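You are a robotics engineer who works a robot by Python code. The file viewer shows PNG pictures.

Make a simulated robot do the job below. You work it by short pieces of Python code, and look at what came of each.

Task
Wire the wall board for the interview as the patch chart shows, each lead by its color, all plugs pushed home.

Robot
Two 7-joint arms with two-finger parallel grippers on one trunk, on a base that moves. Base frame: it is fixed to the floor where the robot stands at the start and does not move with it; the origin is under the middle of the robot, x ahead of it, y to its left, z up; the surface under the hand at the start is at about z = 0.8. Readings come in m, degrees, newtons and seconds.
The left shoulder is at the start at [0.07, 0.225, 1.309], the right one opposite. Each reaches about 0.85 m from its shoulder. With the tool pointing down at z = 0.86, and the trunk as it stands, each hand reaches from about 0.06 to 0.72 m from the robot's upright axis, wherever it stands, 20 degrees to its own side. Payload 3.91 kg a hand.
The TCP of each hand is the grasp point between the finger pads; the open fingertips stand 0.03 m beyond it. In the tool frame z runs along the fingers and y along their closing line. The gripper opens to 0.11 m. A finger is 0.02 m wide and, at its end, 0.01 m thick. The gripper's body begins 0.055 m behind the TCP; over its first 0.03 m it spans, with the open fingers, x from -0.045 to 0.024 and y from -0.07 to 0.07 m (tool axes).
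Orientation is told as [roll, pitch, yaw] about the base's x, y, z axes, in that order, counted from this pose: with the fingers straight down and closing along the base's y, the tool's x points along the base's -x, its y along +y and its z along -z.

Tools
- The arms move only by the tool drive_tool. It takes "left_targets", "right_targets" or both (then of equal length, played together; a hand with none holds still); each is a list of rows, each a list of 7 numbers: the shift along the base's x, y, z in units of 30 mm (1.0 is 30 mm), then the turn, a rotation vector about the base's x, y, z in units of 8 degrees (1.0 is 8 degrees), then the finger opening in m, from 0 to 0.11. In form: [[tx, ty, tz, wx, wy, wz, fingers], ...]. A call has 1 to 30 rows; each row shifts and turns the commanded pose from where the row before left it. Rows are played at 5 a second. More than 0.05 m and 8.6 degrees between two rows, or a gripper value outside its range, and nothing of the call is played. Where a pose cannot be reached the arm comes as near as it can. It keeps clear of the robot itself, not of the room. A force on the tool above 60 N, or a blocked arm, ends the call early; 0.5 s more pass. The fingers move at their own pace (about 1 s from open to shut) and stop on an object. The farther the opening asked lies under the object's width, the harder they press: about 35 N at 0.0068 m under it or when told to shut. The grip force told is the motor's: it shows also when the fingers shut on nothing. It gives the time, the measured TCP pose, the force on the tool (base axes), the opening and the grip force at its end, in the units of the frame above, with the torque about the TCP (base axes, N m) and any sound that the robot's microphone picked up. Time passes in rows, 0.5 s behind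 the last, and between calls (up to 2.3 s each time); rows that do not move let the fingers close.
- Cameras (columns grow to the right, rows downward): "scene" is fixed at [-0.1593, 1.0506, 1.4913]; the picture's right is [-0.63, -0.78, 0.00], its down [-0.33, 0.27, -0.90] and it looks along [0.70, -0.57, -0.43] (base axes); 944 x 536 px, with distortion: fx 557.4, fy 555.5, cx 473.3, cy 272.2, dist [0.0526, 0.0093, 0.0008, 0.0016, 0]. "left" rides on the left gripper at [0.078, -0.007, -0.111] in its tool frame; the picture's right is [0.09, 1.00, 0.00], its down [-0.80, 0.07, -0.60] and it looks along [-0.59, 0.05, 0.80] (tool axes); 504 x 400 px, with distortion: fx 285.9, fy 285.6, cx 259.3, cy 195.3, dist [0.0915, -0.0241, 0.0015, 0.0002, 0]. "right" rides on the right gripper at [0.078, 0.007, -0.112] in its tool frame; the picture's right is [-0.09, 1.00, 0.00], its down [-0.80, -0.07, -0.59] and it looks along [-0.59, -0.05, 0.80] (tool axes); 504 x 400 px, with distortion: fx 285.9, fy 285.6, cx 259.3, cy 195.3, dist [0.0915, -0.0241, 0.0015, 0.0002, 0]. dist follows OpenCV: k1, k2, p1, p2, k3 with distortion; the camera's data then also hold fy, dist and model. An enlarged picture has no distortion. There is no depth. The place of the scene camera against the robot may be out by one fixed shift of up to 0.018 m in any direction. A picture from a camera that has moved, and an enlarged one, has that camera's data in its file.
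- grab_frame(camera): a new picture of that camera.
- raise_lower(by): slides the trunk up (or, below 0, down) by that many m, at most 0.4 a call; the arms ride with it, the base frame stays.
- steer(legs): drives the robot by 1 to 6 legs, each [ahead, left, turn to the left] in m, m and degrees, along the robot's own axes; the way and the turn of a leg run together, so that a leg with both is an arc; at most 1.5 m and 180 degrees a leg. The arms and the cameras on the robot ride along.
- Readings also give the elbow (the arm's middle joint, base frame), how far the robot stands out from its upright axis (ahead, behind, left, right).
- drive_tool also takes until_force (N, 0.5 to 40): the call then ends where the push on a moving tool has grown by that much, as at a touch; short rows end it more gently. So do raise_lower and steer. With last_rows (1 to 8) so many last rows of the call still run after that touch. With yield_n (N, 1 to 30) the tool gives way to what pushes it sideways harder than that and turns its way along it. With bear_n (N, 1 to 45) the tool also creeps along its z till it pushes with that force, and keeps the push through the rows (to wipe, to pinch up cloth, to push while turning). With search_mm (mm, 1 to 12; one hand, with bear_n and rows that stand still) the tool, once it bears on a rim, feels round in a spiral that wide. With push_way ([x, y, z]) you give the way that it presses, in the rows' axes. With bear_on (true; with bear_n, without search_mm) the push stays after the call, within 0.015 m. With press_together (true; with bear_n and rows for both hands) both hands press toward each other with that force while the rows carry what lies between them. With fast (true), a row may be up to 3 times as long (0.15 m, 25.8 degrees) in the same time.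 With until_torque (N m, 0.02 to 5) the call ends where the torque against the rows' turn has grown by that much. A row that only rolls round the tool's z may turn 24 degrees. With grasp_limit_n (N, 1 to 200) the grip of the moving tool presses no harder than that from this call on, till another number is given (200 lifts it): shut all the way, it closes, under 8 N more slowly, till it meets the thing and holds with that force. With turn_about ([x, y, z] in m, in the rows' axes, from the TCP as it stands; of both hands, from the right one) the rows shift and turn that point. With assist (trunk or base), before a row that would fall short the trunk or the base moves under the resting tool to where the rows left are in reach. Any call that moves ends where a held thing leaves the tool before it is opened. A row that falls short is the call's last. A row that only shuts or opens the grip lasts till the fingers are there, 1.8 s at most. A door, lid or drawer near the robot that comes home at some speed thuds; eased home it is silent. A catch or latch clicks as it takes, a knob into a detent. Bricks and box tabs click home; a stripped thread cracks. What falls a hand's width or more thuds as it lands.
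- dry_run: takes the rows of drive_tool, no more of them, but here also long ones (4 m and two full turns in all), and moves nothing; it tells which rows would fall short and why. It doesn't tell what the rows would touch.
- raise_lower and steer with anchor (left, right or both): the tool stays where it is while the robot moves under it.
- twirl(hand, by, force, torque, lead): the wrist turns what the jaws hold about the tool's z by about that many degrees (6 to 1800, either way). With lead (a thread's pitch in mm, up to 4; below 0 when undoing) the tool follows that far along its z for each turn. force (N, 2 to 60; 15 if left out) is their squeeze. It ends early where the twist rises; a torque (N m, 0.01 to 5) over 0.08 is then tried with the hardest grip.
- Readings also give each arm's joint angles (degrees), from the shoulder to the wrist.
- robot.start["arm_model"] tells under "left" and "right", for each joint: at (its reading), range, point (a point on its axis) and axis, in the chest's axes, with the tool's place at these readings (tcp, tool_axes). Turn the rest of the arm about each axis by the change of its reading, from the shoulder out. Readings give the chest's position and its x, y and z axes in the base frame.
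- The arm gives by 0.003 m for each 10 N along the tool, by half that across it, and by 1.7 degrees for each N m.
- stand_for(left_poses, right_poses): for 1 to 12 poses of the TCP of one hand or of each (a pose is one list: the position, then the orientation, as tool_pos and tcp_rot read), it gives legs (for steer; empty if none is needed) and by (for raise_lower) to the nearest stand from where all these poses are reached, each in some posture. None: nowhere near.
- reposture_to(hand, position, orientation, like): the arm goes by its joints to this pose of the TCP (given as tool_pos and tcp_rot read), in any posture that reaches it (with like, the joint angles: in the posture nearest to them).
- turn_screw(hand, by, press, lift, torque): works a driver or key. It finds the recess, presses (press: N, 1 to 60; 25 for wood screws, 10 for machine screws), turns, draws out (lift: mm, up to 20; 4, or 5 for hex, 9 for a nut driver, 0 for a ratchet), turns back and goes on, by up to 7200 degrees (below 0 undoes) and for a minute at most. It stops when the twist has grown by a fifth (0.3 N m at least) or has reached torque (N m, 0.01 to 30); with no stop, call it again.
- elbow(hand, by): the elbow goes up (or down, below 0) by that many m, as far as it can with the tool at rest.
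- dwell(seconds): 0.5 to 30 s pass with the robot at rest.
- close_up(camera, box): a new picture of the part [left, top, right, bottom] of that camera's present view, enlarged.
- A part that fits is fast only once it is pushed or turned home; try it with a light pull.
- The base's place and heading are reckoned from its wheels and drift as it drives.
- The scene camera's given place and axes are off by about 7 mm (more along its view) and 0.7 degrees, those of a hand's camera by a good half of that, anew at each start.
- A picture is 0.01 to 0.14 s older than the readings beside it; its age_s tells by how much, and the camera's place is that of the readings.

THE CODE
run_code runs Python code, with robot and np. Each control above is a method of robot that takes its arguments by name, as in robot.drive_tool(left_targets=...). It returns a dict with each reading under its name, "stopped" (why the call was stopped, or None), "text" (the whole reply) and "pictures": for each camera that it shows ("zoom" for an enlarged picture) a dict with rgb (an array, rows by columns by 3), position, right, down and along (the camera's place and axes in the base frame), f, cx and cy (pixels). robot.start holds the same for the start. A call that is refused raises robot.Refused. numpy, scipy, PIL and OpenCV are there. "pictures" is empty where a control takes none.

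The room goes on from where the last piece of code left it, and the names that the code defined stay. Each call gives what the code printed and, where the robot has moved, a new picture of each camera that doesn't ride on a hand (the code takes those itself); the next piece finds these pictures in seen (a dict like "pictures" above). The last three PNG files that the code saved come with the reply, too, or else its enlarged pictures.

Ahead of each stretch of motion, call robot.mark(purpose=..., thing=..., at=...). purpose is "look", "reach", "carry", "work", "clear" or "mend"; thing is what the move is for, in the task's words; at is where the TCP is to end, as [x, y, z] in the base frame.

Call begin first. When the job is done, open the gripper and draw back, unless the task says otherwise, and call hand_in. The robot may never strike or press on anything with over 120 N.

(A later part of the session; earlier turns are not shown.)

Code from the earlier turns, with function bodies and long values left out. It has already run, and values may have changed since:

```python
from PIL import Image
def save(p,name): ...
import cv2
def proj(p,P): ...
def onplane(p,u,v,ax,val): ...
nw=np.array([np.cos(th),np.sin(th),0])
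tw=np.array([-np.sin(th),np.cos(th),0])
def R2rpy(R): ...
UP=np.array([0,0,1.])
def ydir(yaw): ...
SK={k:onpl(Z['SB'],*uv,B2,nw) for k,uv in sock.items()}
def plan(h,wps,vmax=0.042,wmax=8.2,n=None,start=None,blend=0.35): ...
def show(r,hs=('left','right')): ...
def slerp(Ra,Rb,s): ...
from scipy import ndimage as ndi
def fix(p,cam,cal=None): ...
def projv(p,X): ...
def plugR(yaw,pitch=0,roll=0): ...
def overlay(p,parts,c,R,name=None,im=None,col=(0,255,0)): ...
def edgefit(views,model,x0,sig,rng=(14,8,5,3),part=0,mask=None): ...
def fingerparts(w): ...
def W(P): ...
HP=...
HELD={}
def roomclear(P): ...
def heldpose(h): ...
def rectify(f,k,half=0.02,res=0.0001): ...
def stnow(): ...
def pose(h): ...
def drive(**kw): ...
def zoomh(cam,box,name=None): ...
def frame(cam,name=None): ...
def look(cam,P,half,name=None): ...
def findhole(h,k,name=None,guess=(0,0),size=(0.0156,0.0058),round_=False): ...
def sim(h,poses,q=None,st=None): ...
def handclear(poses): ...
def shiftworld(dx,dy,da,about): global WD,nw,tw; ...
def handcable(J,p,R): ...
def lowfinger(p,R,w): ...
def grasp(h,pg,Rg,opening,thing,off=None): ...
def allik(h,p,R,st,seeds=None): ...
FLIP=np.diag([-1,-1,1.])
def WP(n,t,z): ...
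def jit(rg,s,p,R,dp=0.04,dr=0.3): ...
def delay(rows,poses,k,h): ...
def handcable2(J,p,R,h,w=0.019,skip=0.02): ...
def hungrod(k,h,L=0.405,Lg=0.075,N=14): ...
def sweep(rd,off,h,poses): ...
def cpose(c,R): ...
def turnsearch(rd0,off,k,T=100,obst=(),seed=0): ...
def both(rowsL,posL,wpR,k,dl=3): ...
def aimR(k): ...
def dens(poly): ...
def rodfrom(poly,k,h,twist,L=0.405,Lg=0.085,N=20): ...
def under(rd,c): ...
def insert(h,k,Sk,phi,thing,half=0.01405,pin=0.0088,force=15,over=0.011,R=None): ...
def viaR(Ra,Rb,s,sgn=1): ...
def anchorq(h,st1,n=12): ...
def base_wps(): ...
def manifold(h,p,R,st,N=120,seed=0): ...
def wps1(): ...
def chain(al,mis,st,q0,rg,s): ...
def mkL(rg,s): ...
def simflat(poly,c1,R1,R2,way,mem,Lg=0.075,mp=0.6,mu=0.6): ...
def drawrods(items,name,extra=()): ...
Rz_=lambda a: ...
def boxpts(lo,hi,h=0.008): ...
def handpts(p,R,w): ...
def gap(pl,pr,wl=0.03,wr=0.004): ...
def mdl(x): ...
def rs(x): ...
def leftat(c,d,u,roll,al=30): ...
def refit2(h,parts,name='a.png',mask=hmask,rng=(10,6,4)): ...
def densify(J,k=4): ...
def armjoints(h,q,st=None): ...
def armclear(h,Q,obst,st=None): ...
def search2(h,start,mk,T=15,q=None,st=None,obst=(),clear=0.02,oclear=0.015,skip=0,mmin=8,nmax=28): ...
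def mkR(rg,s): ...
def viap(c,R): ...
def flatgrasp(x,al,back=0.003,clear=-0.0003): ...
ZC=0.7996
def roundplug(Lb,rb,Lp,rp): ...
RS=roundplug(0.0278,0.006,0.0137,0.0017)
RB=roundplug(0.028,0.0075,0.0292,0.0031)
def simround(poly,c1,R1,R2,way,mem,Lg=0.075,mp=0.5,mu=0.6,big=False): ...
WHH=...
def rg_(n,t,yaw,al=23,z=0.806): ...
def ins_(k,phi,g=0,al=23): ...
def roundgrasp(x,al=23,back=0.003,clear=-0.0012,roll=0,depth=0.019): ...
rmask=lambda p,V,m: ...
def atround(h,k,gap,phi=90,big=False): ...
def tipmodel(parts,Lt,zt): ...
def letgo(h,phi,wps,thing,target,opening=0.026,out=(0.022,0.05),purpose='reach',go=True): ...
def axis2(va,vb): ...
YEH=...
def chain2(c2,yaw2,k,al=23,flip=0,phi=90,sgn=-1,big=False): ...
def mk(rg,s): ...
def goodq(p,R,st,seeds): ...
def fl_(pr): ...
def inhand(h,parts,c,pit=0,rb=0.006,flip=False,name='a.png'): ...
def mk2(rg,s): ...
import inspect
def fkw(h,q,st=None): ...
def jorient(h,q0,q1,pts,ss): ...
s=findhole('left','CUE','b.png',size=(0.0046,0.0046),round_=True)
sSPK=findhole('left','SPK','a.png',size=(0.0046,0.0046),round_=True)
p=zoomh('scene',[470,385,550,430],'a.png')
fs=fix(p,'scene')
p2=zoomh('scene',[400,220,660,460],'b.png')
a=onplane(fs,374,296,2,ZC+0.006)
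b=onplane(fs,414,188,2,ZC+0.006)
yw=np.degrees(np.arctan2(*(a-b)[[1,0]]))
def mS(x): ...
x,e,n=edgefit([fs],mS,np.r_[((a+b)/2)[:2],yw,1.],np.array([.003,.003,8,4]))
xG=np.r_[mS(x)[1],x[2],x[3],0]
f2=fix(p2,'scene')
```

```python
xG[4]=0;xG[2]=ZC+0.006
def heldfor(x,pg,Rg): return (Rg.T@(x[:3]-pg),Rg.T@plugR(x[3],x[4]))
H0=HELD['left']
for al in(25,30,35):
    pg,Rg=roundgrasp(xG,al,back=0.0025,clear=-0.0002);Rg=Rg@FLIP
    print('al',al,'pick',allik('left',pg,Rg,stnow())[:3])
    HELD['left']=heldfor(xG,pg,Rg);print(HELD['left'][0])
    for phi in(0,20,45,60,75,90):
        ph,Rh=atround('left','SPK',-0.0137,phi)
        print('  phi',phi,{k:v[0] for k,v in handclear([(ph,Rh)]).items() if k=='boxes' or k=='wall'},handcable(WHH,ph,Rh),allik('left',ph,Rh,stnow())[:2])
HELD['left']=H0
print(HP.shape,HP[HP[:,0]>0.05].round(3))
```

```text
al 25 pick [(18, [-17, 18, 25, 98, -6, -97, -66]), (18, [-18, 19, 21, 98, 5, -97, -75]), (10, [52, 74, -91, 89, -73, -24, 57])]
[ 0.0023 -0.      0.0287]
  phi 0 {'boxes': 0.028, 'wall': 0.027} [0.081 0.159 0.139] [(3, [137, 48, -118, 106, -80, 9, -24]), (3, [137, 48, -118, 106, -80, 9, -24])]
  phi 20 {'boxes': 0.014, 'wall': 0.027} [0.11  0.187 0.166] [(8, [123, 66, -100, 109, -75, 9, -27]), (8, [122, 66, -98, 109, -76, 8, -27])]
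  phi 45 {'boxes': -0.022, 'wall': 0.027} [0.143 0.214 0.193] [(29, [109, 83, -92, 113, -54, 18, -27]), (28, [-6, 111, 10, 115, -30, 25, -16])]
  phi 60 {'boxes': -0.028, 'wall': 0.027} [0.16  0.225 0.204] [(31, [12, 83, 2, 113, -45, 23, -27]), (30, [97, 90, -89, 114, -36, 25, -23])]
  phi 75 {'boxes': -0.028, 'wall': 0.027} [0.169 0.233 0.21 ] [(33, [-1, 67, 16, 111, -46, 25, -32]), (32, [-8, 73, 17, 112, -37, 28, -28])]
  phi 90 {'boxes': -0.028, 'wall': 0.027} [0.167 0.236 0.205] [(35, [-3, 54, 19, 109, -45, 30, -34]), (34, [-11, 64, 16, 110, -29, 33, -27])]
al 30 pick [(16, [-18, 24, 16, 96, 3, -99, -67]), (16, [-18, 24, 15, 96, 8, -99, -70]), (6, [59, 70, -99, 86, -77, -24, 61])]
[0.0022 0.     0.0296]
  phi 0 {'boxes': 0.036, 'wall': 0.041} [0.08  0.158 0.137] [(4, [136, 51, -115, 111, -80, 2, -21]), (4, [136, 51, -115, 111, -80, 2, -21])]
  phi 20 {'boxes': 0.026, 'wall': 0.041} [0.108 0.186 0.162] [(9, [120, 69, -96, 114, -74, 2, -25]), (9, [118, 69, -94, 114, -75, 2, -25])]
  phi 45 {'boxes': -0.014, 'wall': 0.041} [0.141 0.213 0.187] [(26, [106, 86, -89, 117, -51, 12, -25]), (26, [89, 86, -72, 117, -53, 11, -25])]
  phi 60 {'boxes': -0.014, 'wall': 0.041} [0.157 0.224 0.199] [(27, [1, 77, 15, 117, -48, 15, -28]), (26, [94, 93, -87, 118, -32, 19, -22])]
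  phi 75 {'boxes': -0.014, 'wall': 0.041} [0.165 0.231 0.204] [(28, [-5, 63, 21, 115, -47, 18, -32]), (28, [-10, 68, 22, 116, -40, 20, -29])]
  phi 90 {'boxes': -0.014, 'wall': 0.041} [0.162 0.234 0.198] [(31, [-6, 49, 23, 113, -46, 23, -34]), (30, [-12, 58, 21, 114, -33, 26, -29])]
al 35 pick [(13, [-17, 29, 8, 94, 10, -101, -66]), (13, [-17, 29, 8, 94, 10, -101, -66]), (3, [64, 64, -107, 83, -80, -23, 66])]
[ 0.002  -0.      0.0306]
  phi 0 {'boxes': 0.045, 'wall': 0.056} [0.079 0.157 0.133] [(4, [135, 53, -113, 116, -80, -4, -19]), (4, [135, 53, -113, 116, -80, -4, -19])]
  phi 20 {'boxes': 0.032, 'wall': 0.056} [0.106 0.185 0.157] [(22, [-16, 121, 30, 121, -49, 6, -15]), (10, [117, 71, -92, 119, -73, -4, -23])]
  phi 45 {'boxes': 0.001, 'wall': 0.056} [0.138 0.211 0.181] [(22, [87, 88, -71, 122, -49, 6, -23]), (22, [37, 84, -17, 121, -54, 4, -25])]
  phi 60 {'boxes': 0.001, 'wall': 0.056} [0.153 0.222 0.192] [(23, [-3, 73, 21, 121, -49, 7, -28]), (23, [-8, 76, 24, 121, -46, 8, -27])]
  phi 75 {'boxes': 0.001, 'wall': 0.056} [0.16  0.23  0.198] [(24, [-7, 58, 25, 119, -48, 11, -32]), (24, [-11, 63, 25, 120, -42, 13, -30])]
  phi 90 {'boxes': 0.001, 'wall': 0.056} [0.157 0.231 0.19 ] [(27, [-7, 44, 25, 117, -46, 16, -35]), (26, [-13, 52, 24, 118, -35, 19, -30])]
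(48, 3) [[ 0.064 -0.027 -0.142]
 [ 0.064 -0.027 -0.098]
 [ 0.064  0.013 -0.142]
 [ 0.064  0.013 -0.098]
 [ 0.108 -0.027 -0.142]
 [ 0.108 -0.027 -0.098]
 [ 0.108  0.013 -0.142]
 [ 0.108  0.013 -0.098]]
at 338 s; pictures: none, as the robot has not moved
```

```python
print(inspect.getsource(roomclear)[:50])
_old_roomclear=roomclear
def roomclear(P):
    n,t,z=W(P).T
    def box(n0,t0,t1,z0,z1): 
        d=np.stack([n0-n,np.maximum(t0-t,t-t1),np.maximum(z0-z,z-z1)]);return np.where((d<0).all(0),d.max(0),np.linalg.norm(np.maximum(d,0),axis=0))
    return dict(counter=(z-0.803).min(),boxes=min(box(WD,-.36,.318,1.012,1.09).min(),box(WD,-.36,.318,1.19,1.272).min(),box(WD,0.0,.122,1.19,1.297).min(),box(WD,-.36,-.19,1.19,1.335).min()),rail=box(0.777,-9,9,0.88,0.945).min(),wall=(0.807-n).min())
# check box outline in the scene picture
p=frame('scene');f=fix(p,'scene');pz=zoomh('scene',[400,70,660,220]);fz=fix(pz,'scene');im=np.ascontiguousarray(pz['rgb']).copy()
for t0,t1,z0,z1 in((-.36,.318,1.19,1.272),(0,.122,1.19,1.297),(-.36,-.19,1.19,1.335)):
    cv2.polylines(im,[np.round(projv(fz,np.array([WP(WD,t0,z0),WP(WD,t1,z0),WP(WD,t1,z1),WP(WD,t0,z1)]))).astype(np.int32)],True,(0,255,0))
cv2.polylines(im,[np.round(projv(fz,np.array([WP(WD,.318,1.272),WP(0.807,.318,1.272),WP(0.807,.318,1.19)]))).astype(np.int32)],False,(255,0,0))
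Image.fromarray(im).save('a.png')
tail=xG[:3]-ydir(xG[3])*0.025
GRH=np.array([SK['CUE']-nw*0.04,WP(0.685,0.172,1.028),WP(0.66,0.19,0.99),WP(0.645,0.21,0.93),WP(0.62,0.245,0.86),WP(0.585,0.295,0.82),tail])
AL=28
pg,Rg=roundgrasp(xG,AL,back=0.0025,clear=-0.0002);Rg=Rg@FLIP;d=ydir(xG[3]);pre=pg+UP*0.04+d*0.004
tp,tR=pose('left');st0=(tp-nw*0.023+tw*0.05,tR)
def mk(rg,s):
    a=jit(rg,s,WP(0.62,0.32,0.99),slerp(tR,Rg,0.35),0.02,0.2);b=jit(rg,s,pre+UP*0.045+tw*0.01,slerp(tR,Rg,0.8),0.012,0.12)
    return [(*a,0.026),(*b,0.026),(pre,Rg,0.026)]
o=search2('left',st0,mk,15,obst=[GRH[:-1],YEH],oclear=0.03,clear=0.03,nmax=24,j2w=0.2)
rows,P=plan('left',[(*st0,0.026)]+o[0][1]);Q,e,m=sim('left',P)
for q,mm,(p,R) in zip(Q,m,P):print(np.degrees(q).round().astype(int),int(mm),W(p).round(3),handcable(GRH,p,R))
```

```text
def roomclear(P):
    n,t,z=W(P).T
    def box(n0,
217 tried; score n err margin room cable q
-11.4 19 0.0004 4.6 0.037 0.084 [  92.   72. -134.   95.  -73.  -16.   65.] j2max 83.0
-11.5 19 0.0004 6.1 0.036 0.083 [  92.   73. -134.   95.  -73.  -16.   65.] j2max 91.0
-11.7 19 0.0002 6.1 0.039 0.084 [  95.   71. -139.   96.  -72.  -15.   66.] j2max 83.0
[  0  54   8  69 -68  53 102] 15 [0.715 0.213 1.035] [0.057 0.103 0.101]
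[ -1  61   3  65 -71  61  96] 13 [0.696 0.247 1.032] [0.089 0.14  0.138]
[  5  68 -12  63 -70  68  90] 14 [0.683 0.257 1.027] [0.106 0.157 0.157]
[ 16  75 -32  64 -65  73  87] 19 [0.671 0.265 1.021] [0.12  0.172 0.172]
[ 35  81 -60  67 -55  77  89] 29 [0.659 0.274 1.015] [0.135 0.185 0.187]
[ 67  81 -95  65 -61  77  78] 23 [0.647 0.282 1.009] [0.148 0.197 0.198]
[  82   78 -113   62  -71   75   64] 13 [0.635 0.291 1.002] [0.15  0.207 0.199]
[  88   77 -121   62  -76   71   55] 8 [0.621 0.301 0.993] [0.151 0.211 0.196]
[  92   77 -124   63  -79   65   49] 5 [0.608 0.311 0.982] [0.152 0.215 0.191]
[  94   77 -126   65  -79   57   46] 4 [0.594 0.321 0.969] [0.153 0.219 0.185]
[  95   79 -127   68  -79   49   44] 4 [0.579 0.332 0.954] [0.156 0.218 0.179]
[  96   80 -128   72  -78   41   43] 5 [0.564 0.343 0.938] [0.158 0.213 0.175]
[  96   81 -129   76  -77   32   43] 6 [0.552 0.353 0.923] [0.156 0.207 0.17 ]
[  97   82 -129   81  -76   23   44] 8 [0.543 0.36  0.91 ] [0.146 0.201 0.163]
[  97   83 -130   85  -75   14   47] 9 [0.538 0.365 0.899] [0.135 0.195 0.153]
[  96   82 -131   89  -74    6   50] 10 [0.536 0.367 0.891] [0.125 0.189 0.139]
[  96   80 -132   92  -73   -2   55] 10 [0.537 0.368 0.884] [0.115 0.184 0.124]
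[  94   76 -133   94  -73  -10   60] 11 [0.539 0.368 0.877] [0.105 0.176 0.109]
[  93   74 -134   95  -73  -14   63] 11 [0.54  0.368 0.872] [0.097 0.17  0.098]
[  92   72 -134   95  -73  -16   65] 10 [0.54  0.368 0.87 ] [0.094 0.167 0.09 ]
at 338 s; pictures: a.png
```

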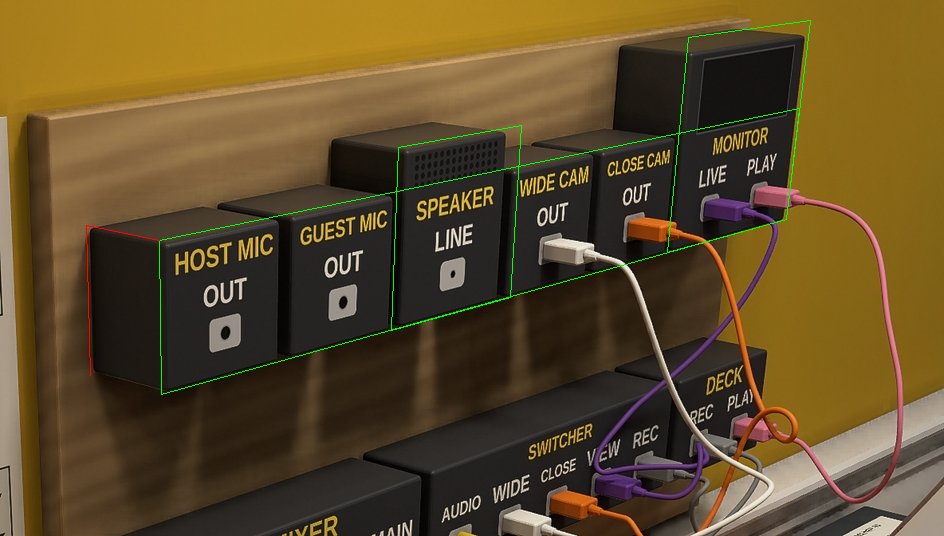

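```python
def mk(rg,s):
    a=jit(rg,s,WP(0.62,0.30,0.98),slerp(tR,Rg,0.35),0.025,0.35);b=jit(rg,s,pre+UP*0.04+tw*0.01,slerp(tR,Rg,0.8),0.012,0.2)
    return [(*a,0.026),(*b,0.026),(pre,Rg,0.026)]
o2=search2('left',st0,mk,30,obst=[GRH[:-1],YEH],oclear=0.04,clear=0.03,nmax=24,j2w=1.2)
for oo in o2[:1]:
  rows,P=plan('left',[(*st0,0.026)]+oo[1]);Q,e,m=sim('left',P)
  for q,mm,(p,R) in zip(Q,m,P):print(np.degrees(q).round().astype(int),int(mm),W(p).round(3),handcable(GRH,p,R),armjoints('left',q)[3].round(2))
  print(robot.dry_run(left_targets=rows)['text'])
```

```text
468 tried; score n err margin room cable q
-10.0 19 0.0004 3.0 0.036 0.084 [  86.   74. -126.   95.  -75.  -18.   64.] j2max 78.0
-12.0 19 0.0003 5.7 0.039 0.084 [  94.   72. -137.   96.  -72.  -15.   65.] j2max 80.0
-12.7 19 0.0003 1.4 0.036 0.084 [  83.   75. -122.   95.  -76.  -19.   63.] j2max 78.0
[  0  54   8  69 -68  53 102] 15 [0.715 0.213 1.035] [0.057 0.103 0.101] [0.28 0.41 1.13]
[  0  60   3  65 -71  60  97] 13 [0.697 0.247 1.028] [0.088 0.139 0.138] [0.28 0.43 1.16]
[  6  67 -12  62 -70  64  93] 13 [0.687 0.256 1.012] [0.101 0.152 0.152] [0.29 0.44 1.19]
[ 18  72 -32  61 -68  67  90] 16 [0.678 0.265 0.995] [0.114 0.162 0.164] [0.3  0.45 1.22]
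[ 35  75 -57  59 -67  68  87] 17 [0.668 0.274 0.979] [0.125 0.172 0.176] [0.32 0.45 1.24]
[ 53  74 -80  56 -71  68  79] 13 [0.657 0.284 0.965] [0.127 0.177 0.178] [0.34 0.45 1.25]
[ 65  71 -96  52 -76  68  69] 8 [0.644 0.295 0.952] [0.123 0.185 0.177] [0.36 0.44 1.26]
[  72   69 -108   50  -79   67   61] 5 [0.629 0.307 0.941] [0.122 0.186 0.174] [0.37 0.44 1.26]
[  76   67 -116   50  -80   65   53] 3 [0.614 0.32  0.931] [0.125 0.189 0.172] [0.38 0.43 1.27]
[  78   67 -120   51  -81   60   48] 3 [0.598 0.333 0.922] [0.132 0.191 0.17 ] [0.38 0.43 1.27]
[  80   69 -121   55  -80   53   45] 3 [0.583 0.344 0.913] [0.138 0.191 0.166] [0.38 0.44 1.28]
[  82   71 -121   60  -79   44   45] 5 [0.571 0.354 0.905] [0.142 0.19  0.162] [0.37 0.44 1.28]
[  83   74 -121   66  -78   35   45] 6 [0.561 0.361 0.898] [0.139 0.189 0.155] [0.36 0.45 1.29]
[  85   76 -122   72  -76   26   47] 7 [0.554 0.366 0.892] [0.132 0.188 0.148] [0.35 0.45 1.29]
[  86   77 -122   78  -76   16   49] 8 [0.549 0.369 0.886] [0.125 0.185 0.14 ] [0.34 0.45 1.29]
[  87   78 -123   83  -75    7   53] 8 [0.546 0.369 0.882] [0.117 0.182 0.128] [0.34 0.45 1.29]
[  87   77 -123   88  -75   -2   56] 9 [0.544 0.369 0.878] [0.109 0.179 0.116] [0.34 0.45 1.29]
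[  87   76 -125   92  -75  -10   60] 9 [0.542 0.369 0.874] [0.101 0.173 0.106] [0.34 0.45 1.29]
[  86   75 -126   94  -75  -15   62] 8 [0.541 0.369 0.872] [0.096 0.169 0.096] [0.35 0.45 1.29]
[  86   74 -126   95  -75  -18   64] 8 [0.54  0.368 0.87 ] [0.094 0.167 0.09 ] [0.35 0.45 1.29]
every row is in reach
at 338 s; pictures: scene
```

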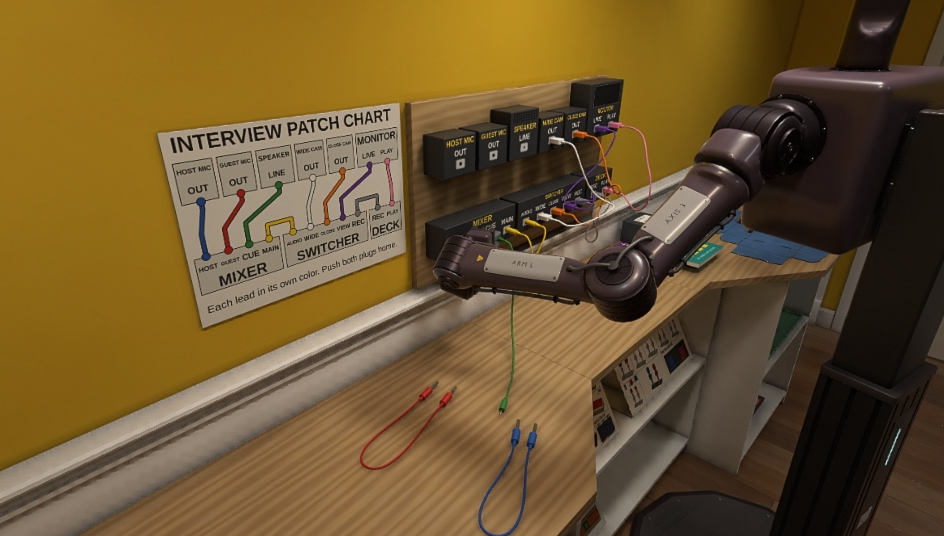

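```python
wps=[(o2[0][1][0][0]+tw*0.008,*o2[0][1][0][1:])]+o2[0][1][1:]
r=letgo('left',90,wps,('green plug in mixer CUE','second green plug'),pre)
print('target',pre,R2rpy(Rg))
fl=fix(look('left',xG[:3],55),'left');frame('left','b.png')
x,e,n=edgefit([fl],mS,np.r_[xG[:2],xG[3],0.01],np.array([.004,.004,5,.01]),rng=(30,16,8,5,3));print(x,e,n);overlay(fl,*mS(x),'a.png')
```

```text
20 0.0004 8.0 every row is in reach {'boxes': (0.035, 0)}
stopped: None t 344.1
left [0.4783, 0.449, 0.8709] [0.2, 27.7, -53.6] F [-0.3, -0.5, 0.5] M [-0.02, -0.01, 0.01] w 0.0255 0.0 q [85.8, 75.1, -125.7, 95.7, -75.0, -18.6, 63.8] el [0.3535, 0.4507, 1.2878]
  >> left joints allow a turn about the tool's z of: [240.0, -110.0]
target [0.4751 0.4495 0.8704] [  0.      28.     -53.7274]
[  0.4672   0.4569 125.9302   0.0099] 0.48052910760360457 40
at 344 s; pictures: scene, b.png, a.png
```

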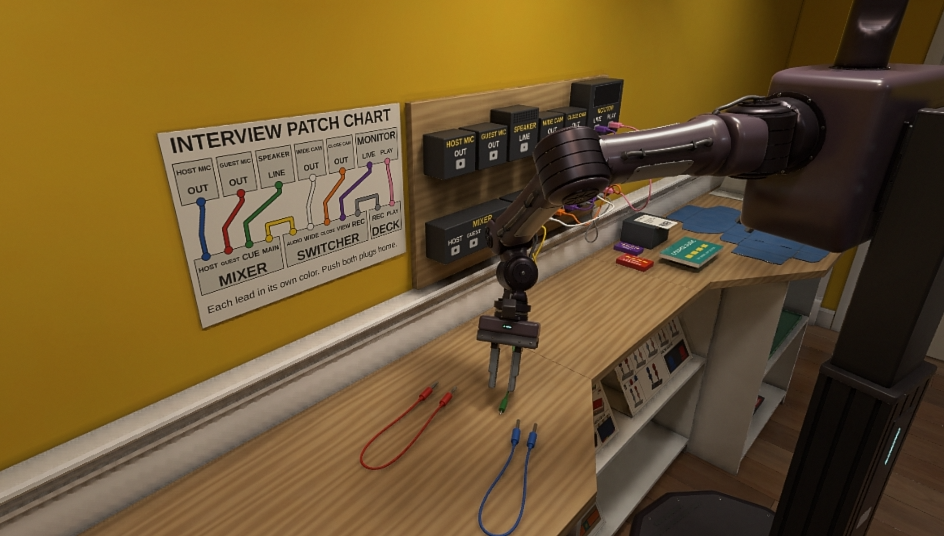

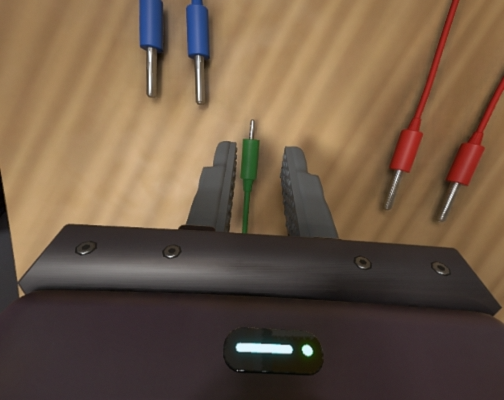

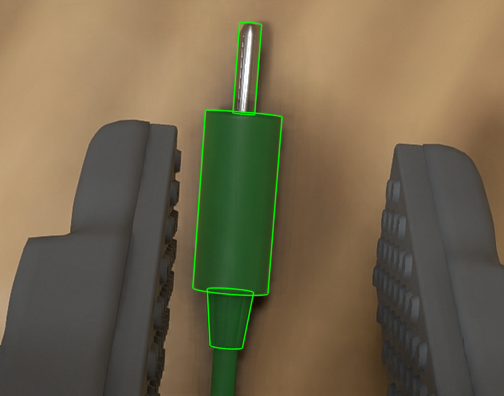

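```python
xG=np.r_[x[0],x[1],ZC+0.006,x[2],0,0]
print([ (V.min(0).round(4),V.max(0).round(4)) for V in RB])
def mB(x): return RB,np.array([x[0],x[1],ZC+0.0075+0.014*abs(np.sin(np.radians(x[3])))]),plugR(x[2],x[3])
BIG={}
for nm,x0,fn in(('redA',(0.5504,0.538,-68.5),'a.png'),('redB',(0.5875,0.5544,-68.2),'b.png'),('blueB',(0.4002,0.5057,-54.2),'c.png'),('blueA',(0.3669,0.4821,-54.3),'d.png')):
    c=np.r_[x0[:2],ZC+0.0075];f=fix(look('left',c+ydir(x0[2])*0.012,70),'left')
    x,e,n=edgefit([f],mB,np.r_[x0,0.01],np.array([.004,.004,5,.01]),rng=(24,16,8,5,3));print(nm,x,e,n);BIG[nm]=x;im=overlay(f,*mB(x))
    if nm!='blueA':Image.fromarray(im).save(fn)
```

```text
[(array([-0.014 , -0.0075, -0.0075]), array([0.014 , 0.0075, 0.0075])), (array([ 0.014 , -0.0031, -0.0031]), array([0.0432, 0.0031, 0.0031])), (array([-0.023 , -0.0037, -0.0037]), array([-0.014 ,  0.0037,  0.0037]))]
redA [  0.5476   0.5328 -58.4301   0.0102] 0.9941369290066452 40
redB [  0.5858   0.5525 -61.1254   0.0102] 1.0663283031638744 43
blueB [  0.4008   0.5062 -49.9615   0.01  ] 0.05625586851901075 10
blueA [  0.3655   0.4808 -53.7557   0.01  ] 0.5081910444234009 29
at 344 s; pictures: a.png, b.png, c.png
```

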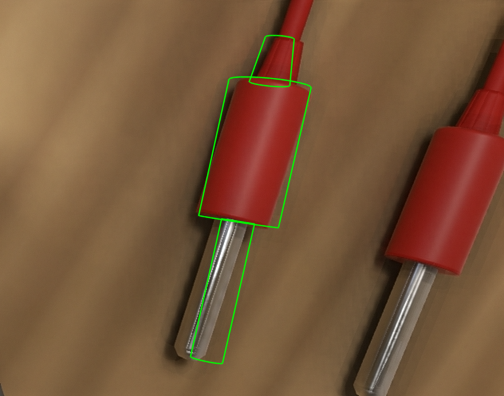

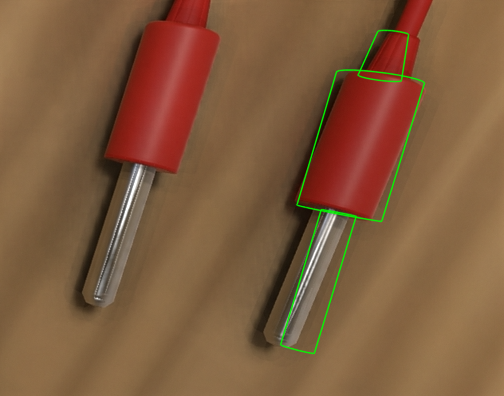

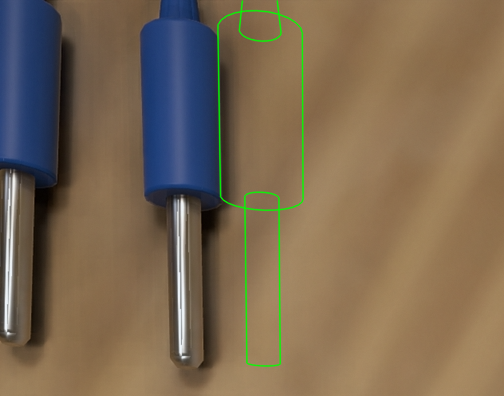

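```python
VB={nm:fix(look('left',np.r_[x0[:2],ZC+0.0075]+ydir(x0[2])*0.012,70),'left') for nm,x0 in dict(redA=(0.5504,0.538,-68.5),redB=(0.5875,0.5544,-68.2),blueB=(0.39,0.497,-54.2),blueA=(0.3669,0.4821,-54.3)).items()}
pg,Rg=roundgrasp(xG,AL,back=0.0025,clear=-0.0002);Rg=Rg@FLIP
r=grasp('left',pg,Rg,0.026,'second green plug')
fl,fs=inhand('left',RS,xG[:3],0,0.006,flip=True)
```

```text
stopped: None t 346.3
left [0.4801, 0.4436, 0.8312] [-0.1, 28.2, -54.3] F [1.3, 0.3, 5.1] M [0.04, -0.08, 0.02] w 0.0104 34.7 q [79.2, 69.0, -126.3, 90.2, -68.8, -17.4, 64.4] el [0.3817, 0.4376, 1.2733]
  >> left joints allow a turn about the tool's z of: [240.0, -110.0]
target [0.4763 0.4442 0.8304] [ -0.      28.     -54.0698] est [0.4778 0.4437 0.8305]
in hand [-0.0001  0.    ] 0.05 25 low finger -0.0
alpha 28.212552690443708 [0.003  0.     0.0299]
at 346 s; pictures: scene, a.png, b.png
```

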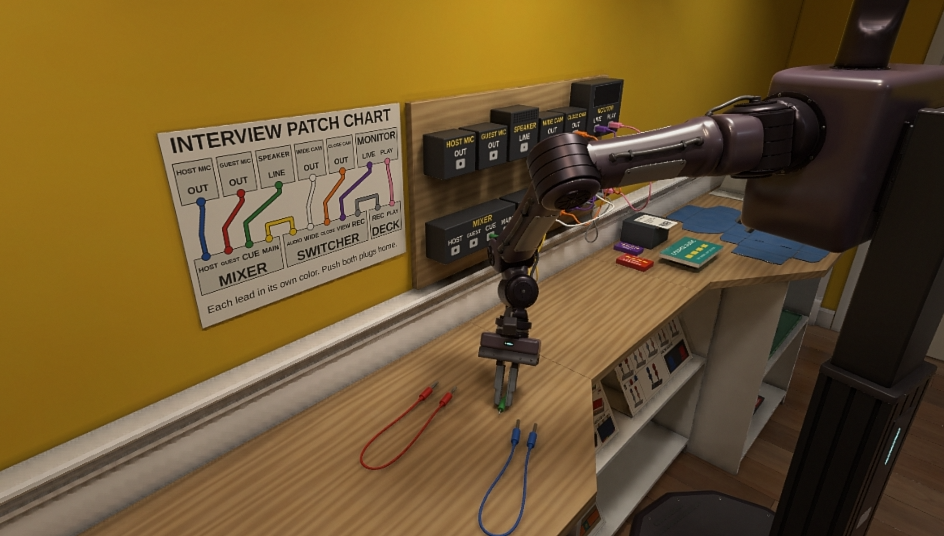

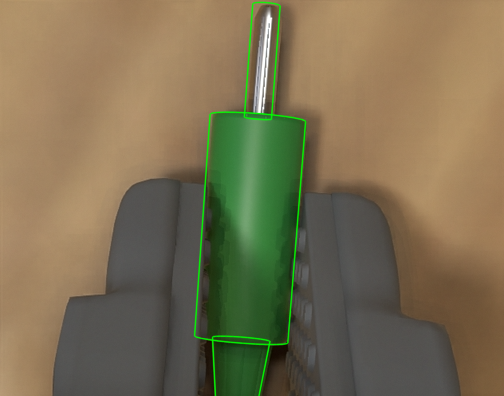

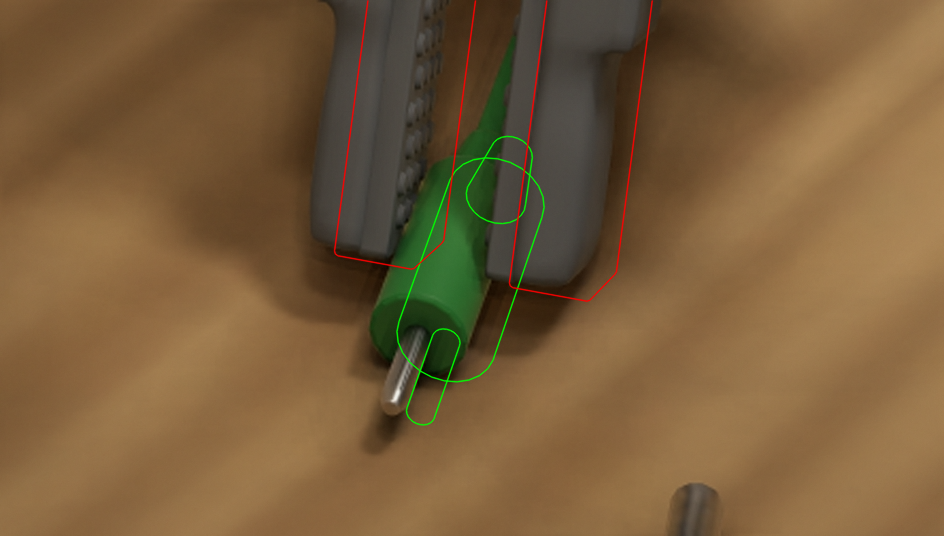

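```python
p0,R0=pose('left')
res={}
for phi in(35,45):
    pa,Ri=atround('left','SPK',0.036,phi);ph,_=atround('left','SPK',-0.0137,phi)
    print(phi,handclear([(ph,Ri)]),allik('left',ph,Ri,stnow())[:3])
    def mk(rg,s):
        a=jit(rg,s,p0+UP*0.06+nw*0.005,slerp(R0,Ri,0.12),0.006,0.08);b=jit(rg,s,WP(0.59,0.24,1.07),slerp(R0,Ri,0.6),0.015,0.25);c=jit(rg,s,pa-nw*0.02+tw*0.012-UP*0.005,slerp(R0,Ri,0.96),0.004,0.04)
        return [(*a,0),(*b,0),(*c,0),(pa,Ri,0)]
    res[phi]=search2('left',(p0,R0),mk,10,obst=[WHH,YEH],oclear=0.04,clear=0.03,skip=2,nmax=26,j2w=0.3)
phi=45;pa,Ri=atround('left','SPK',0.036,phi)
rows,P=plan('left',res[phi][0][1]);Q,e,m=sim('left',P)
for q,mm,(p,R) in zip(Q,m,P):print(np.degrees(q).round().astype(int),int(mm),W(p).round(3),W(R@HELD['left'][1][:,0]).round(2),armjoints('left',q)[3].round(2))
print(robot.dry_run(left_targets=rows)['text'])
```

```text
35 {'counter': (0.424, 0), 'boxes': (0.036, 0), 'rail': (0.299, 0), 'wall': (0.037, 0)} [(26, [-9, 115, 17, 118, -38, 18, -16]), (19, [102, 79, -80, 115, -65, 9, -27]), (15, [86, 78, -62, 115, -68, 7, -28])]
131 tried; score n err margin room cable q
-17.0 17 0.0003 9.7 0.068 0.147 [119.  86. -95. 126. -65.  10. -21.] j2max 109.0
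-17.4 18 0.0003 9.9 0.068 0.147 [118.  86. -93. 126. -65.  10. -21.] j2max 110.0
-17.8 17 0.0002 7.3 0.068 0.134 [119.  86. -95. 126. -65.  10. -21.] j2max 104.0
45 {'counter': (0.407, 0), 'boxes': (0.031, 0), 'rail': (0.283, 0), 'wall': (0.037, 0)} [(27, [106, 86, -90, 116, -52, 14, -25]), (27, [90, 85, -72, 116, -54, 13, -26]), (26, [-3, 105, 10, 118, -35, 19, -18])]
147 tried; score n err margin room cable q
-14.3 18 0.0 9.9 0.05 0.111 [ 120.   93. -100.  127.  -55.   13.  -22.] j2max 100.0
-16.5 17 0.0003 7.9 0.05 0.116 [ 121.   93. -101.  127.  -55.   13.  -22.] j2max 102.0
-16.6 18 0.0002 11.2 0.05 0.14 [116.  93. -96. 127. -54.  13. -22.] j2max 112.0
[  82   71 -126   94  -70  -21   63] 14 [0.544 0.361 0.847] [-0.39  0.92 -0.  ] [0.37 0.44 1.28]
[  87   77 -126  103  -72  -29   59] 11 [0.548 0.356 0.879] [-0.28  0.96 -0.01] [0.34 0.45 1.29]
[  90   82 -125  109  -74  -33   53] 10 [0.554 0.343 0.902] [-0.15  0.99 -0.04] [0.32 0.46 1.3 ]
[  93   85 -124  114  -74  -34   45] 10 [0.562 0.328 0.921] [-0.01  1.   -0.07] [0.3  0.46 1.3 ]
[  96   89 -122  118  -74  -34   37] 9 [0.569 0.312 0.941] [ 0.12  0.99 -0.1 ] [0.28 0.47 1.3 ]
[  98   92 -120  122  -74  -33   29] 9 [0.576 0.296 0.96 ] [ 0.25  0.96 -0.13] [0.27 0.47 1.3 ]
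[ 100   95 -117  125  -74  -31   21] 10 [0.583 0.28  0.979] [ 0.38  0.91 -0.16] [0.26 0.47 1.3 ]
[ 102   97 -115  127  -74  -28   14] 10 [0.59  0.264 0.998] [ 0.49  0.85 -0.19] [0.25 0.47 1.3 ]
[ 105   98 -113  129  -74  -24    6] 10 [0.597 0.248 1.018] [ 0.6   0.77 -0.21] [0.24 0.47 1.3 ]
[ 107   99 -110  130  -74  -19    0] 10 [0.605 0.23  1.041] [ 0.7   0.68 -0.22] [0.23 0.47 1.29]
[ 109  100 -107  132  -74  -14   -5] 10 [0.613 0.209 1.067] [ 0.79  0.57 -0.22] [0.23 0.47 1.29]
[ 112  100 -105  133  -73   -8   -9] 11 [0.621 0.186 1.097] [ 0.86  0.47 -0.21] [0.23 0.47 1.29]
[ 115  100 -102  134  -71   -3  -12] 10 [0.629 0.162 1.129] [ 0.91  0.37 -0.18] [0.23 0.47 1.29]
[ 117   99 -100  134  -68    1  -13] 10 [0.636 0.139 1.161] [ 0.95  0.29 -0.14] [0.24 0.47 1.29]
[119  98 -99 134 -65   5 -14] 10 [0.643 0.115 1.192] [ 0.97  0.21 -0.09] [0.24 0.47 1.3 ]
[121  96 -98 132 -60   8 -15] 11 [0.653 0.092 1.223] [ 0.99  0.12 -0.04] [0.25 0.47 1.3 ]
[120  94 -99 129 -56  12 -20] 15 [0.665 0.084 1.23 ] [ 1.    0.04 -0.01] [0.26 0.47 1.31]
[ 120   93 -100  127  -55   13  -22] 17 [0.672 0.081 1.232] [1. 0. 0.] [0.26 0.47 1.31]
every row is in reach
at 346 s; pictures: scene
```

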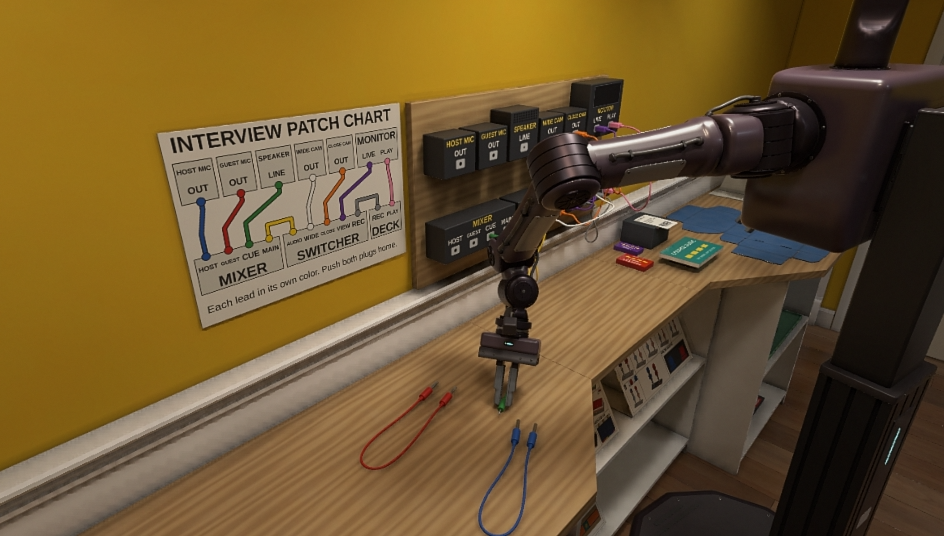

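```python
robot.mark(purpose='carry',thing='green plug to speaker LINE',at=[float(a) for a in pa])
r=drive(left_targets=rows);show(r,('left',));print('target',pa,R2rpy(Ri))
refit2('left',RS,mask=rmask)
s=findhole('left','SPK','b.png',size=(0.0046,0.0046),round_=True)
frame('left','c.png');c,Rh=heldpose('left');print(W(c-s['mid']),W(Rh[:,0]))
```

```text
stopped: None t 350.4
left [0.6505, 0.1866, 1.2326] [48.3, 19.4, -150.7] F [0.1, 0.0, -0.4] M [0.01, -0.01, -0.01] w 0.0104 35.7 q [116.8, 93.6, -95.7, 127.2, -55.5, 14.0, -22.1] el [0.2647, 0.4679, 1.3056]
  >> left joints allow a turn about the tool's z of: [150.0, -190.0]
target [0.6503 0.1862 1.2323] [  48.6135   19.5288 -150.0979]
in hand [-0.      0.0003 -0.0002 -0.    ] 0.25 28 [0.003  0.0003 0.0298]
kept [0.0029 0.0003 0.0299]
hole t,z mm -6.0 -2.6 score 0.98
[-0.0637  0.0062  0.0028] [ 1.     -0.0079 -0.0031]
at 350 s; pictures: scene, a.png, b.png, c.png
```

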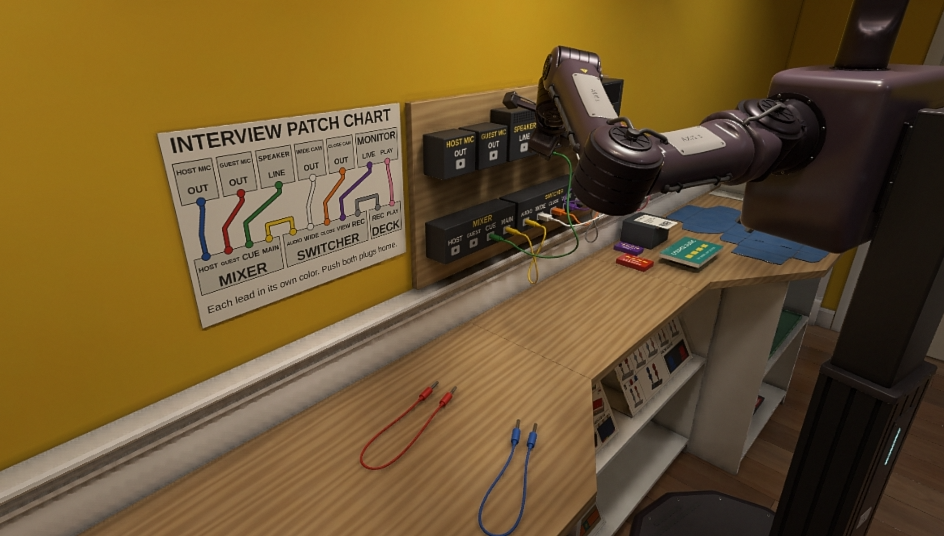

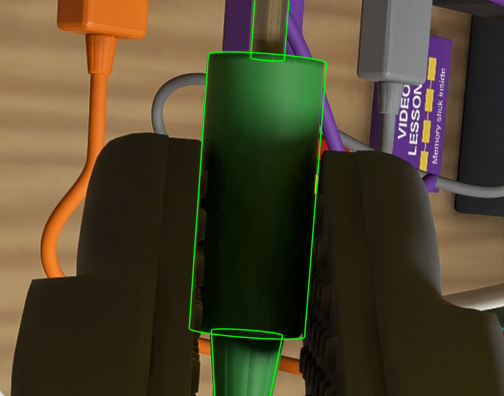

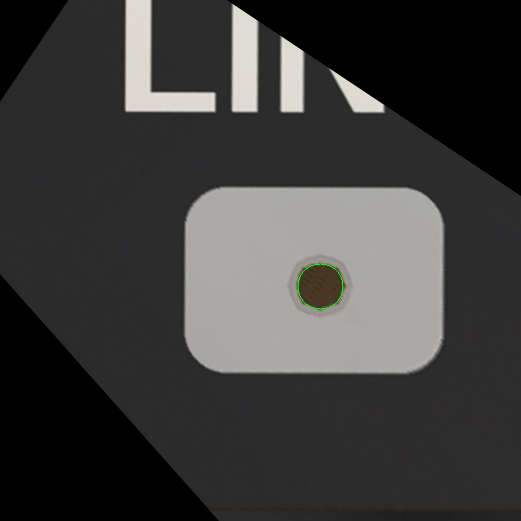

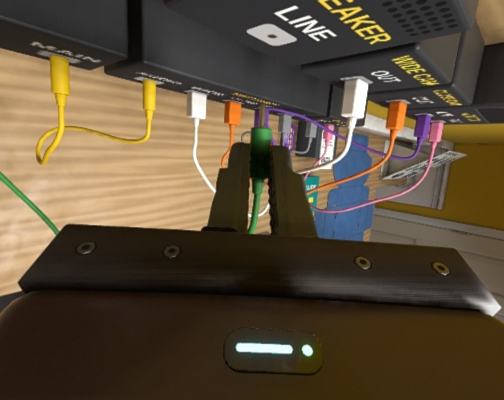

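```python
c,Rh=heldpose('left')
pz=look('scene',(c+SK['SPK'])/2,26);fz=fix(pz,'scene');im=overlay(fz,RS,c,Rh);u,v=proj(fz,SK['SPK']);cv2.circle(im,(int(u),int(v)),3,(255,0,0));Image.fromarray(im).save('a.png');save(pz,'c.png')
def platesize(f,k,name=None):
    im,a=rectify(f,k,0.026);g=ndi.gaussian_filter(im.astype('float32').mean(2),1.0)
    lab,n=ndi.label(g>(np.percentile(g[g>5],90)+np.percentile(g[g>5],30))/2);sz=ndi.sum(lab>0,lab,range(1,n+1));L=ndi.binary_fill_holes(lab==1+np.argmax(sz))
    ys,xs=np.nonzero(L);x0,x1,y0,y1=xs.min(),xs.max(),ys.min(),ys.max()
    def edge(pr):
        d=np.abs(np.diff(pr));j=d.argmax();w=d[max(0,j-4):j+5];return (w*(np.arange(len(w))+max(0,j-4))).sum()/w.sum()+0.5
    cy,cx=(y0+y1)//2,(x0+x1)//2;H=g[cy-45:cy+45].mean(0);V=np.r_[[g[:,cx-80:cx-40].mean(1),g[:,cx+40:cx+80].mean(1)]].mean(0)
    l=x0-10+edge(H[x0-10:x0+11]);r_=x1-10+edge(H[x1-10:x1+11]);t=y0-10+edge(V[y0-10:y0+11]);b=y1-10+edge(V[y1-10:y1+11])
    tt=lambda x:-(a[0]+x*0.0001);dist=(SK[k]-f['position'])
    print('plate',round(r_-l,2),round(b-t,2),'mid',round(tt((l+r_)/2)*1e3,2),round(tt((t+b)/2)*1e3,2),'cam',W(-dist).round(4));return r_-l,b-t
platesize(s['f'],'SPK');platesize(sSPK['f'],'SPK')
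```

```text
plate 258.59 185.73 mid -5.36 -1.98 cam [-0.063   0.1222  0.1124]
plate 252.3 182.86 mid -1.57 0.87 cam [-0.1968  0.208  -0.1708]
at 350 s; pictures: a.png, c.png
```

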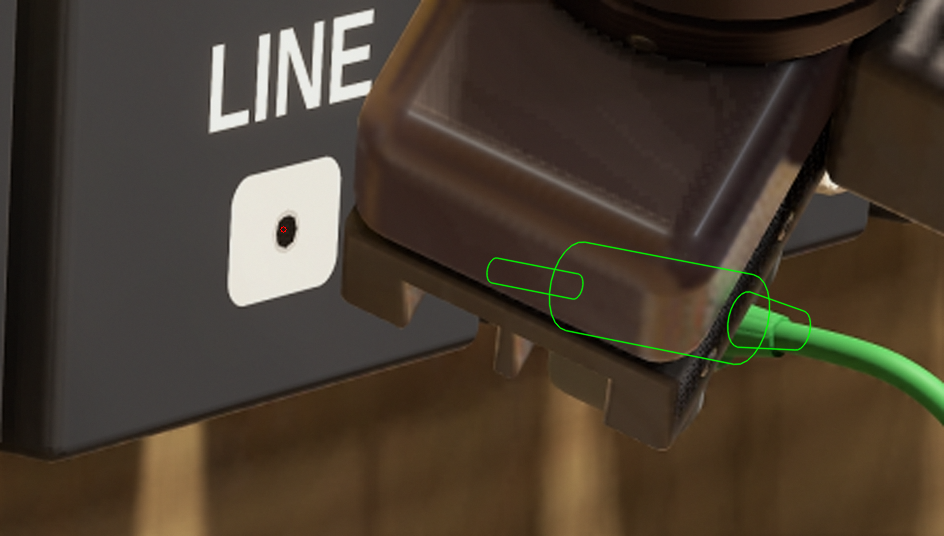

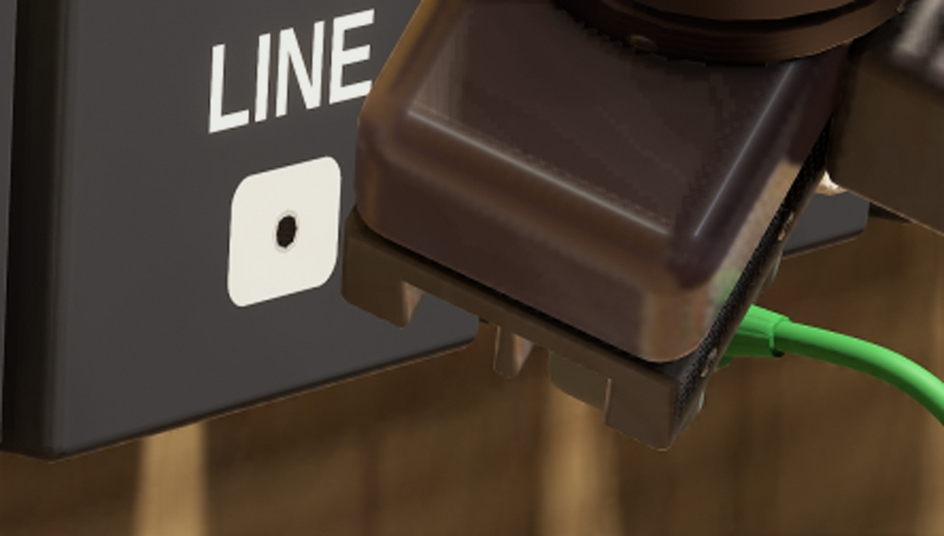

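```python
Sk=SK['SPK']-tw*0.0020+UP*0.0011-nw*0.0015
r=insert('left','SPK',Sk,45,'green plug into speaker LINE',half=0.0139,pin=0.0137)
look('left',SK['SPK']-nw*0.015,60,'b.png');look('scene',SK['SPK'],60,'c.png')
```

```text
stopped: stopped in row 19 (left hand): the force on the tool changed by as much as was asked; the commanded pose now lies on the row's line, as far along as the tool got t 354.7
left [0.6975, 0.1937, 1.2318] [48.7, 19.1, -150.2] F [-7.6, 1.7, 0.6] M [0.02, 0.09, -0.08] w 0.0104 35.1 q [113.2, 85.7, -96.0, 116.9, -52.3, 14.3, -24.4] el [0.3034, 0.4682, 1.322]
  >> left joints allow a turn about the tool's z of: [140.0, -190.0] | heard: snap | stopped in row 19 (left hand): the force on the tool changed by as much as was asked; the commanded pose now lies on the row's line, as far along as the tool got
rel [-0.014   0.0015 -0.0018] home at -0.0139 F [-7.2341  2.8841  0.6   ]
at 355 s; pictures: scene, b.png, c.png
```

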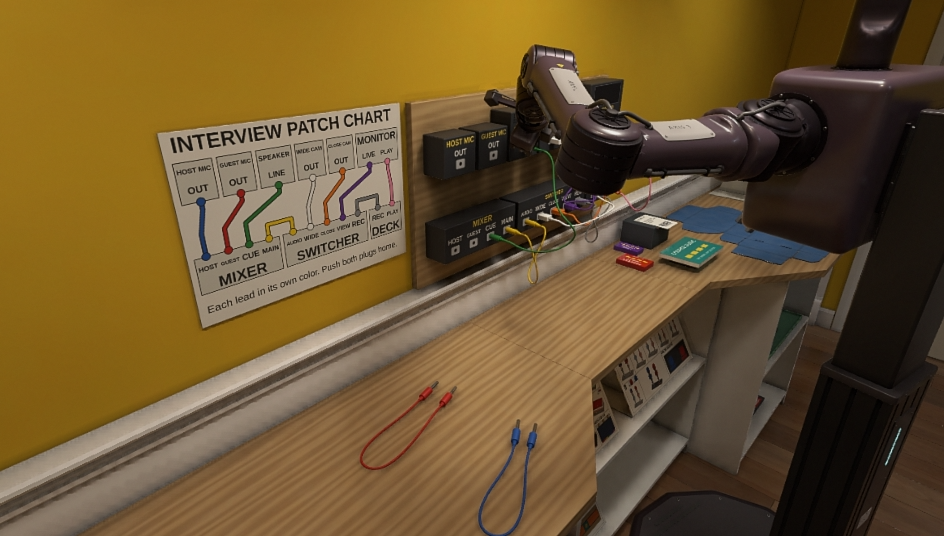

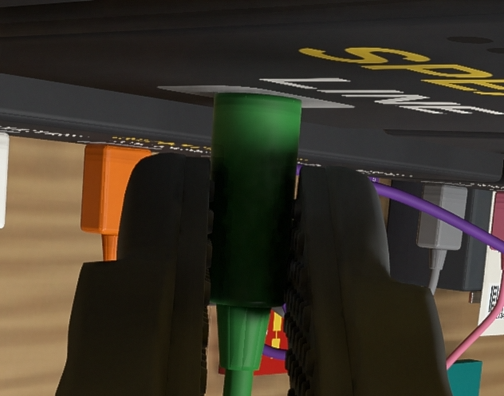

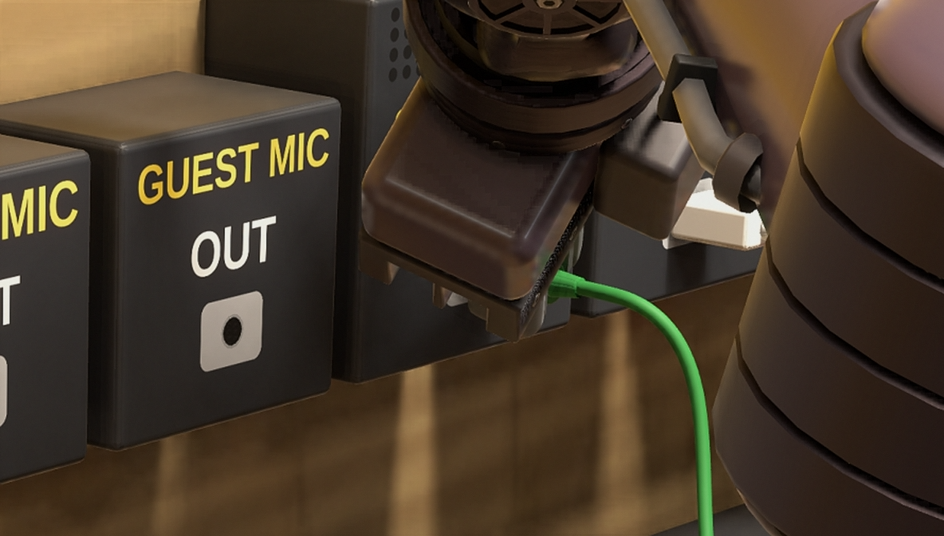

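```python
pz=zoomh('scene',[340,370,560,536],'a.png');fz=fix(pz,'scene');print(pz['rgb'].shape)
def colfit(views,parts,model,x0,sig,col,rng=(20,12,6,3)):
    """edge fit on a colour share picture (no shadows in it)"""
    vs=[]
    for f in views:
        a=np.asarray(f['rgb']).astype(float)+3;s=a.sum(2)
        ch=dict(red=(a[...,0]-a[...,1])/s*1.0,blue=(a[...,2]-a[...,0])/s,green=(a[...,1]-a[...,0])/s)[col]
        lo,hi=np.percentile(ch,40),np.percentile(ch,99.5);g=np.clip((ch-lo)/(hi-lo),0,1)
        g=(np.clip((g-0.5)*3+0.5,0,1)*255).astype('uint8');f2=dict(f);f2['rgb']=np.dstack([g]*3);vs.append(f2)
    return edgefit(vs,model,x0,sig,rng=rng)
def cyl(r,x0,x1,r2=None,n=24):
    a=np.linspace(0,2*np.pi,n,endpoint=False);r2=r2 or r
    return np.vstack([np.c_[np.full(n,x0),r*np.cos(a),r*np.sin(a)],np.c_[np.full(n,x1),r2*np.cos(a),r2*np.sin(a)]])
ims=[]
for nm,x0 in dict(redA=(0.5476,0.5328,-68.5),redB=(0.5858,0.5525,-68.2),blueB=(0.389,0.497,-52),blueA=(0.3655,0.4808,-54.)).items():
    m=lambda x:([cyl(x[3],-x[4],x[4])]+RB[1:],np.array([x[0],x[1],ZC+x[3]]),plugR(x[2],0))
    x,e,n=colfit([VB[nm]],RB,m,np.r_[x0,0.0075,0.014],np.array([.004,.004,5,.001,.001]),nm[:-1]);print(nm,x,e,n);BIG[nm]=x;ims.append(overlay(VB[nm],*m(x)))
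Image.fromarray(np.vstack([np.hstack(ims[:2]),np.hstack(ims[2:])])).save('b.png')
```

```text
(536, 944, 3)
redA [  0.5479   0.5328 -63.8531   0.0067   0.0133] 0.04002893210125448 32
redB [  0.5856   0.5527 -67.5086   0.007    0.013 ] 0.0416527128604886 36
blueB [  0.3892   0.4975 -50.0155   0.0067   0.0124] 0.06624313007550345 35
blueA [  0.3642   0.4825 -54.3324   0.0066   0.0139] 0.07280043098499382 29
at 355 s; pictures: a.png, b.png
```

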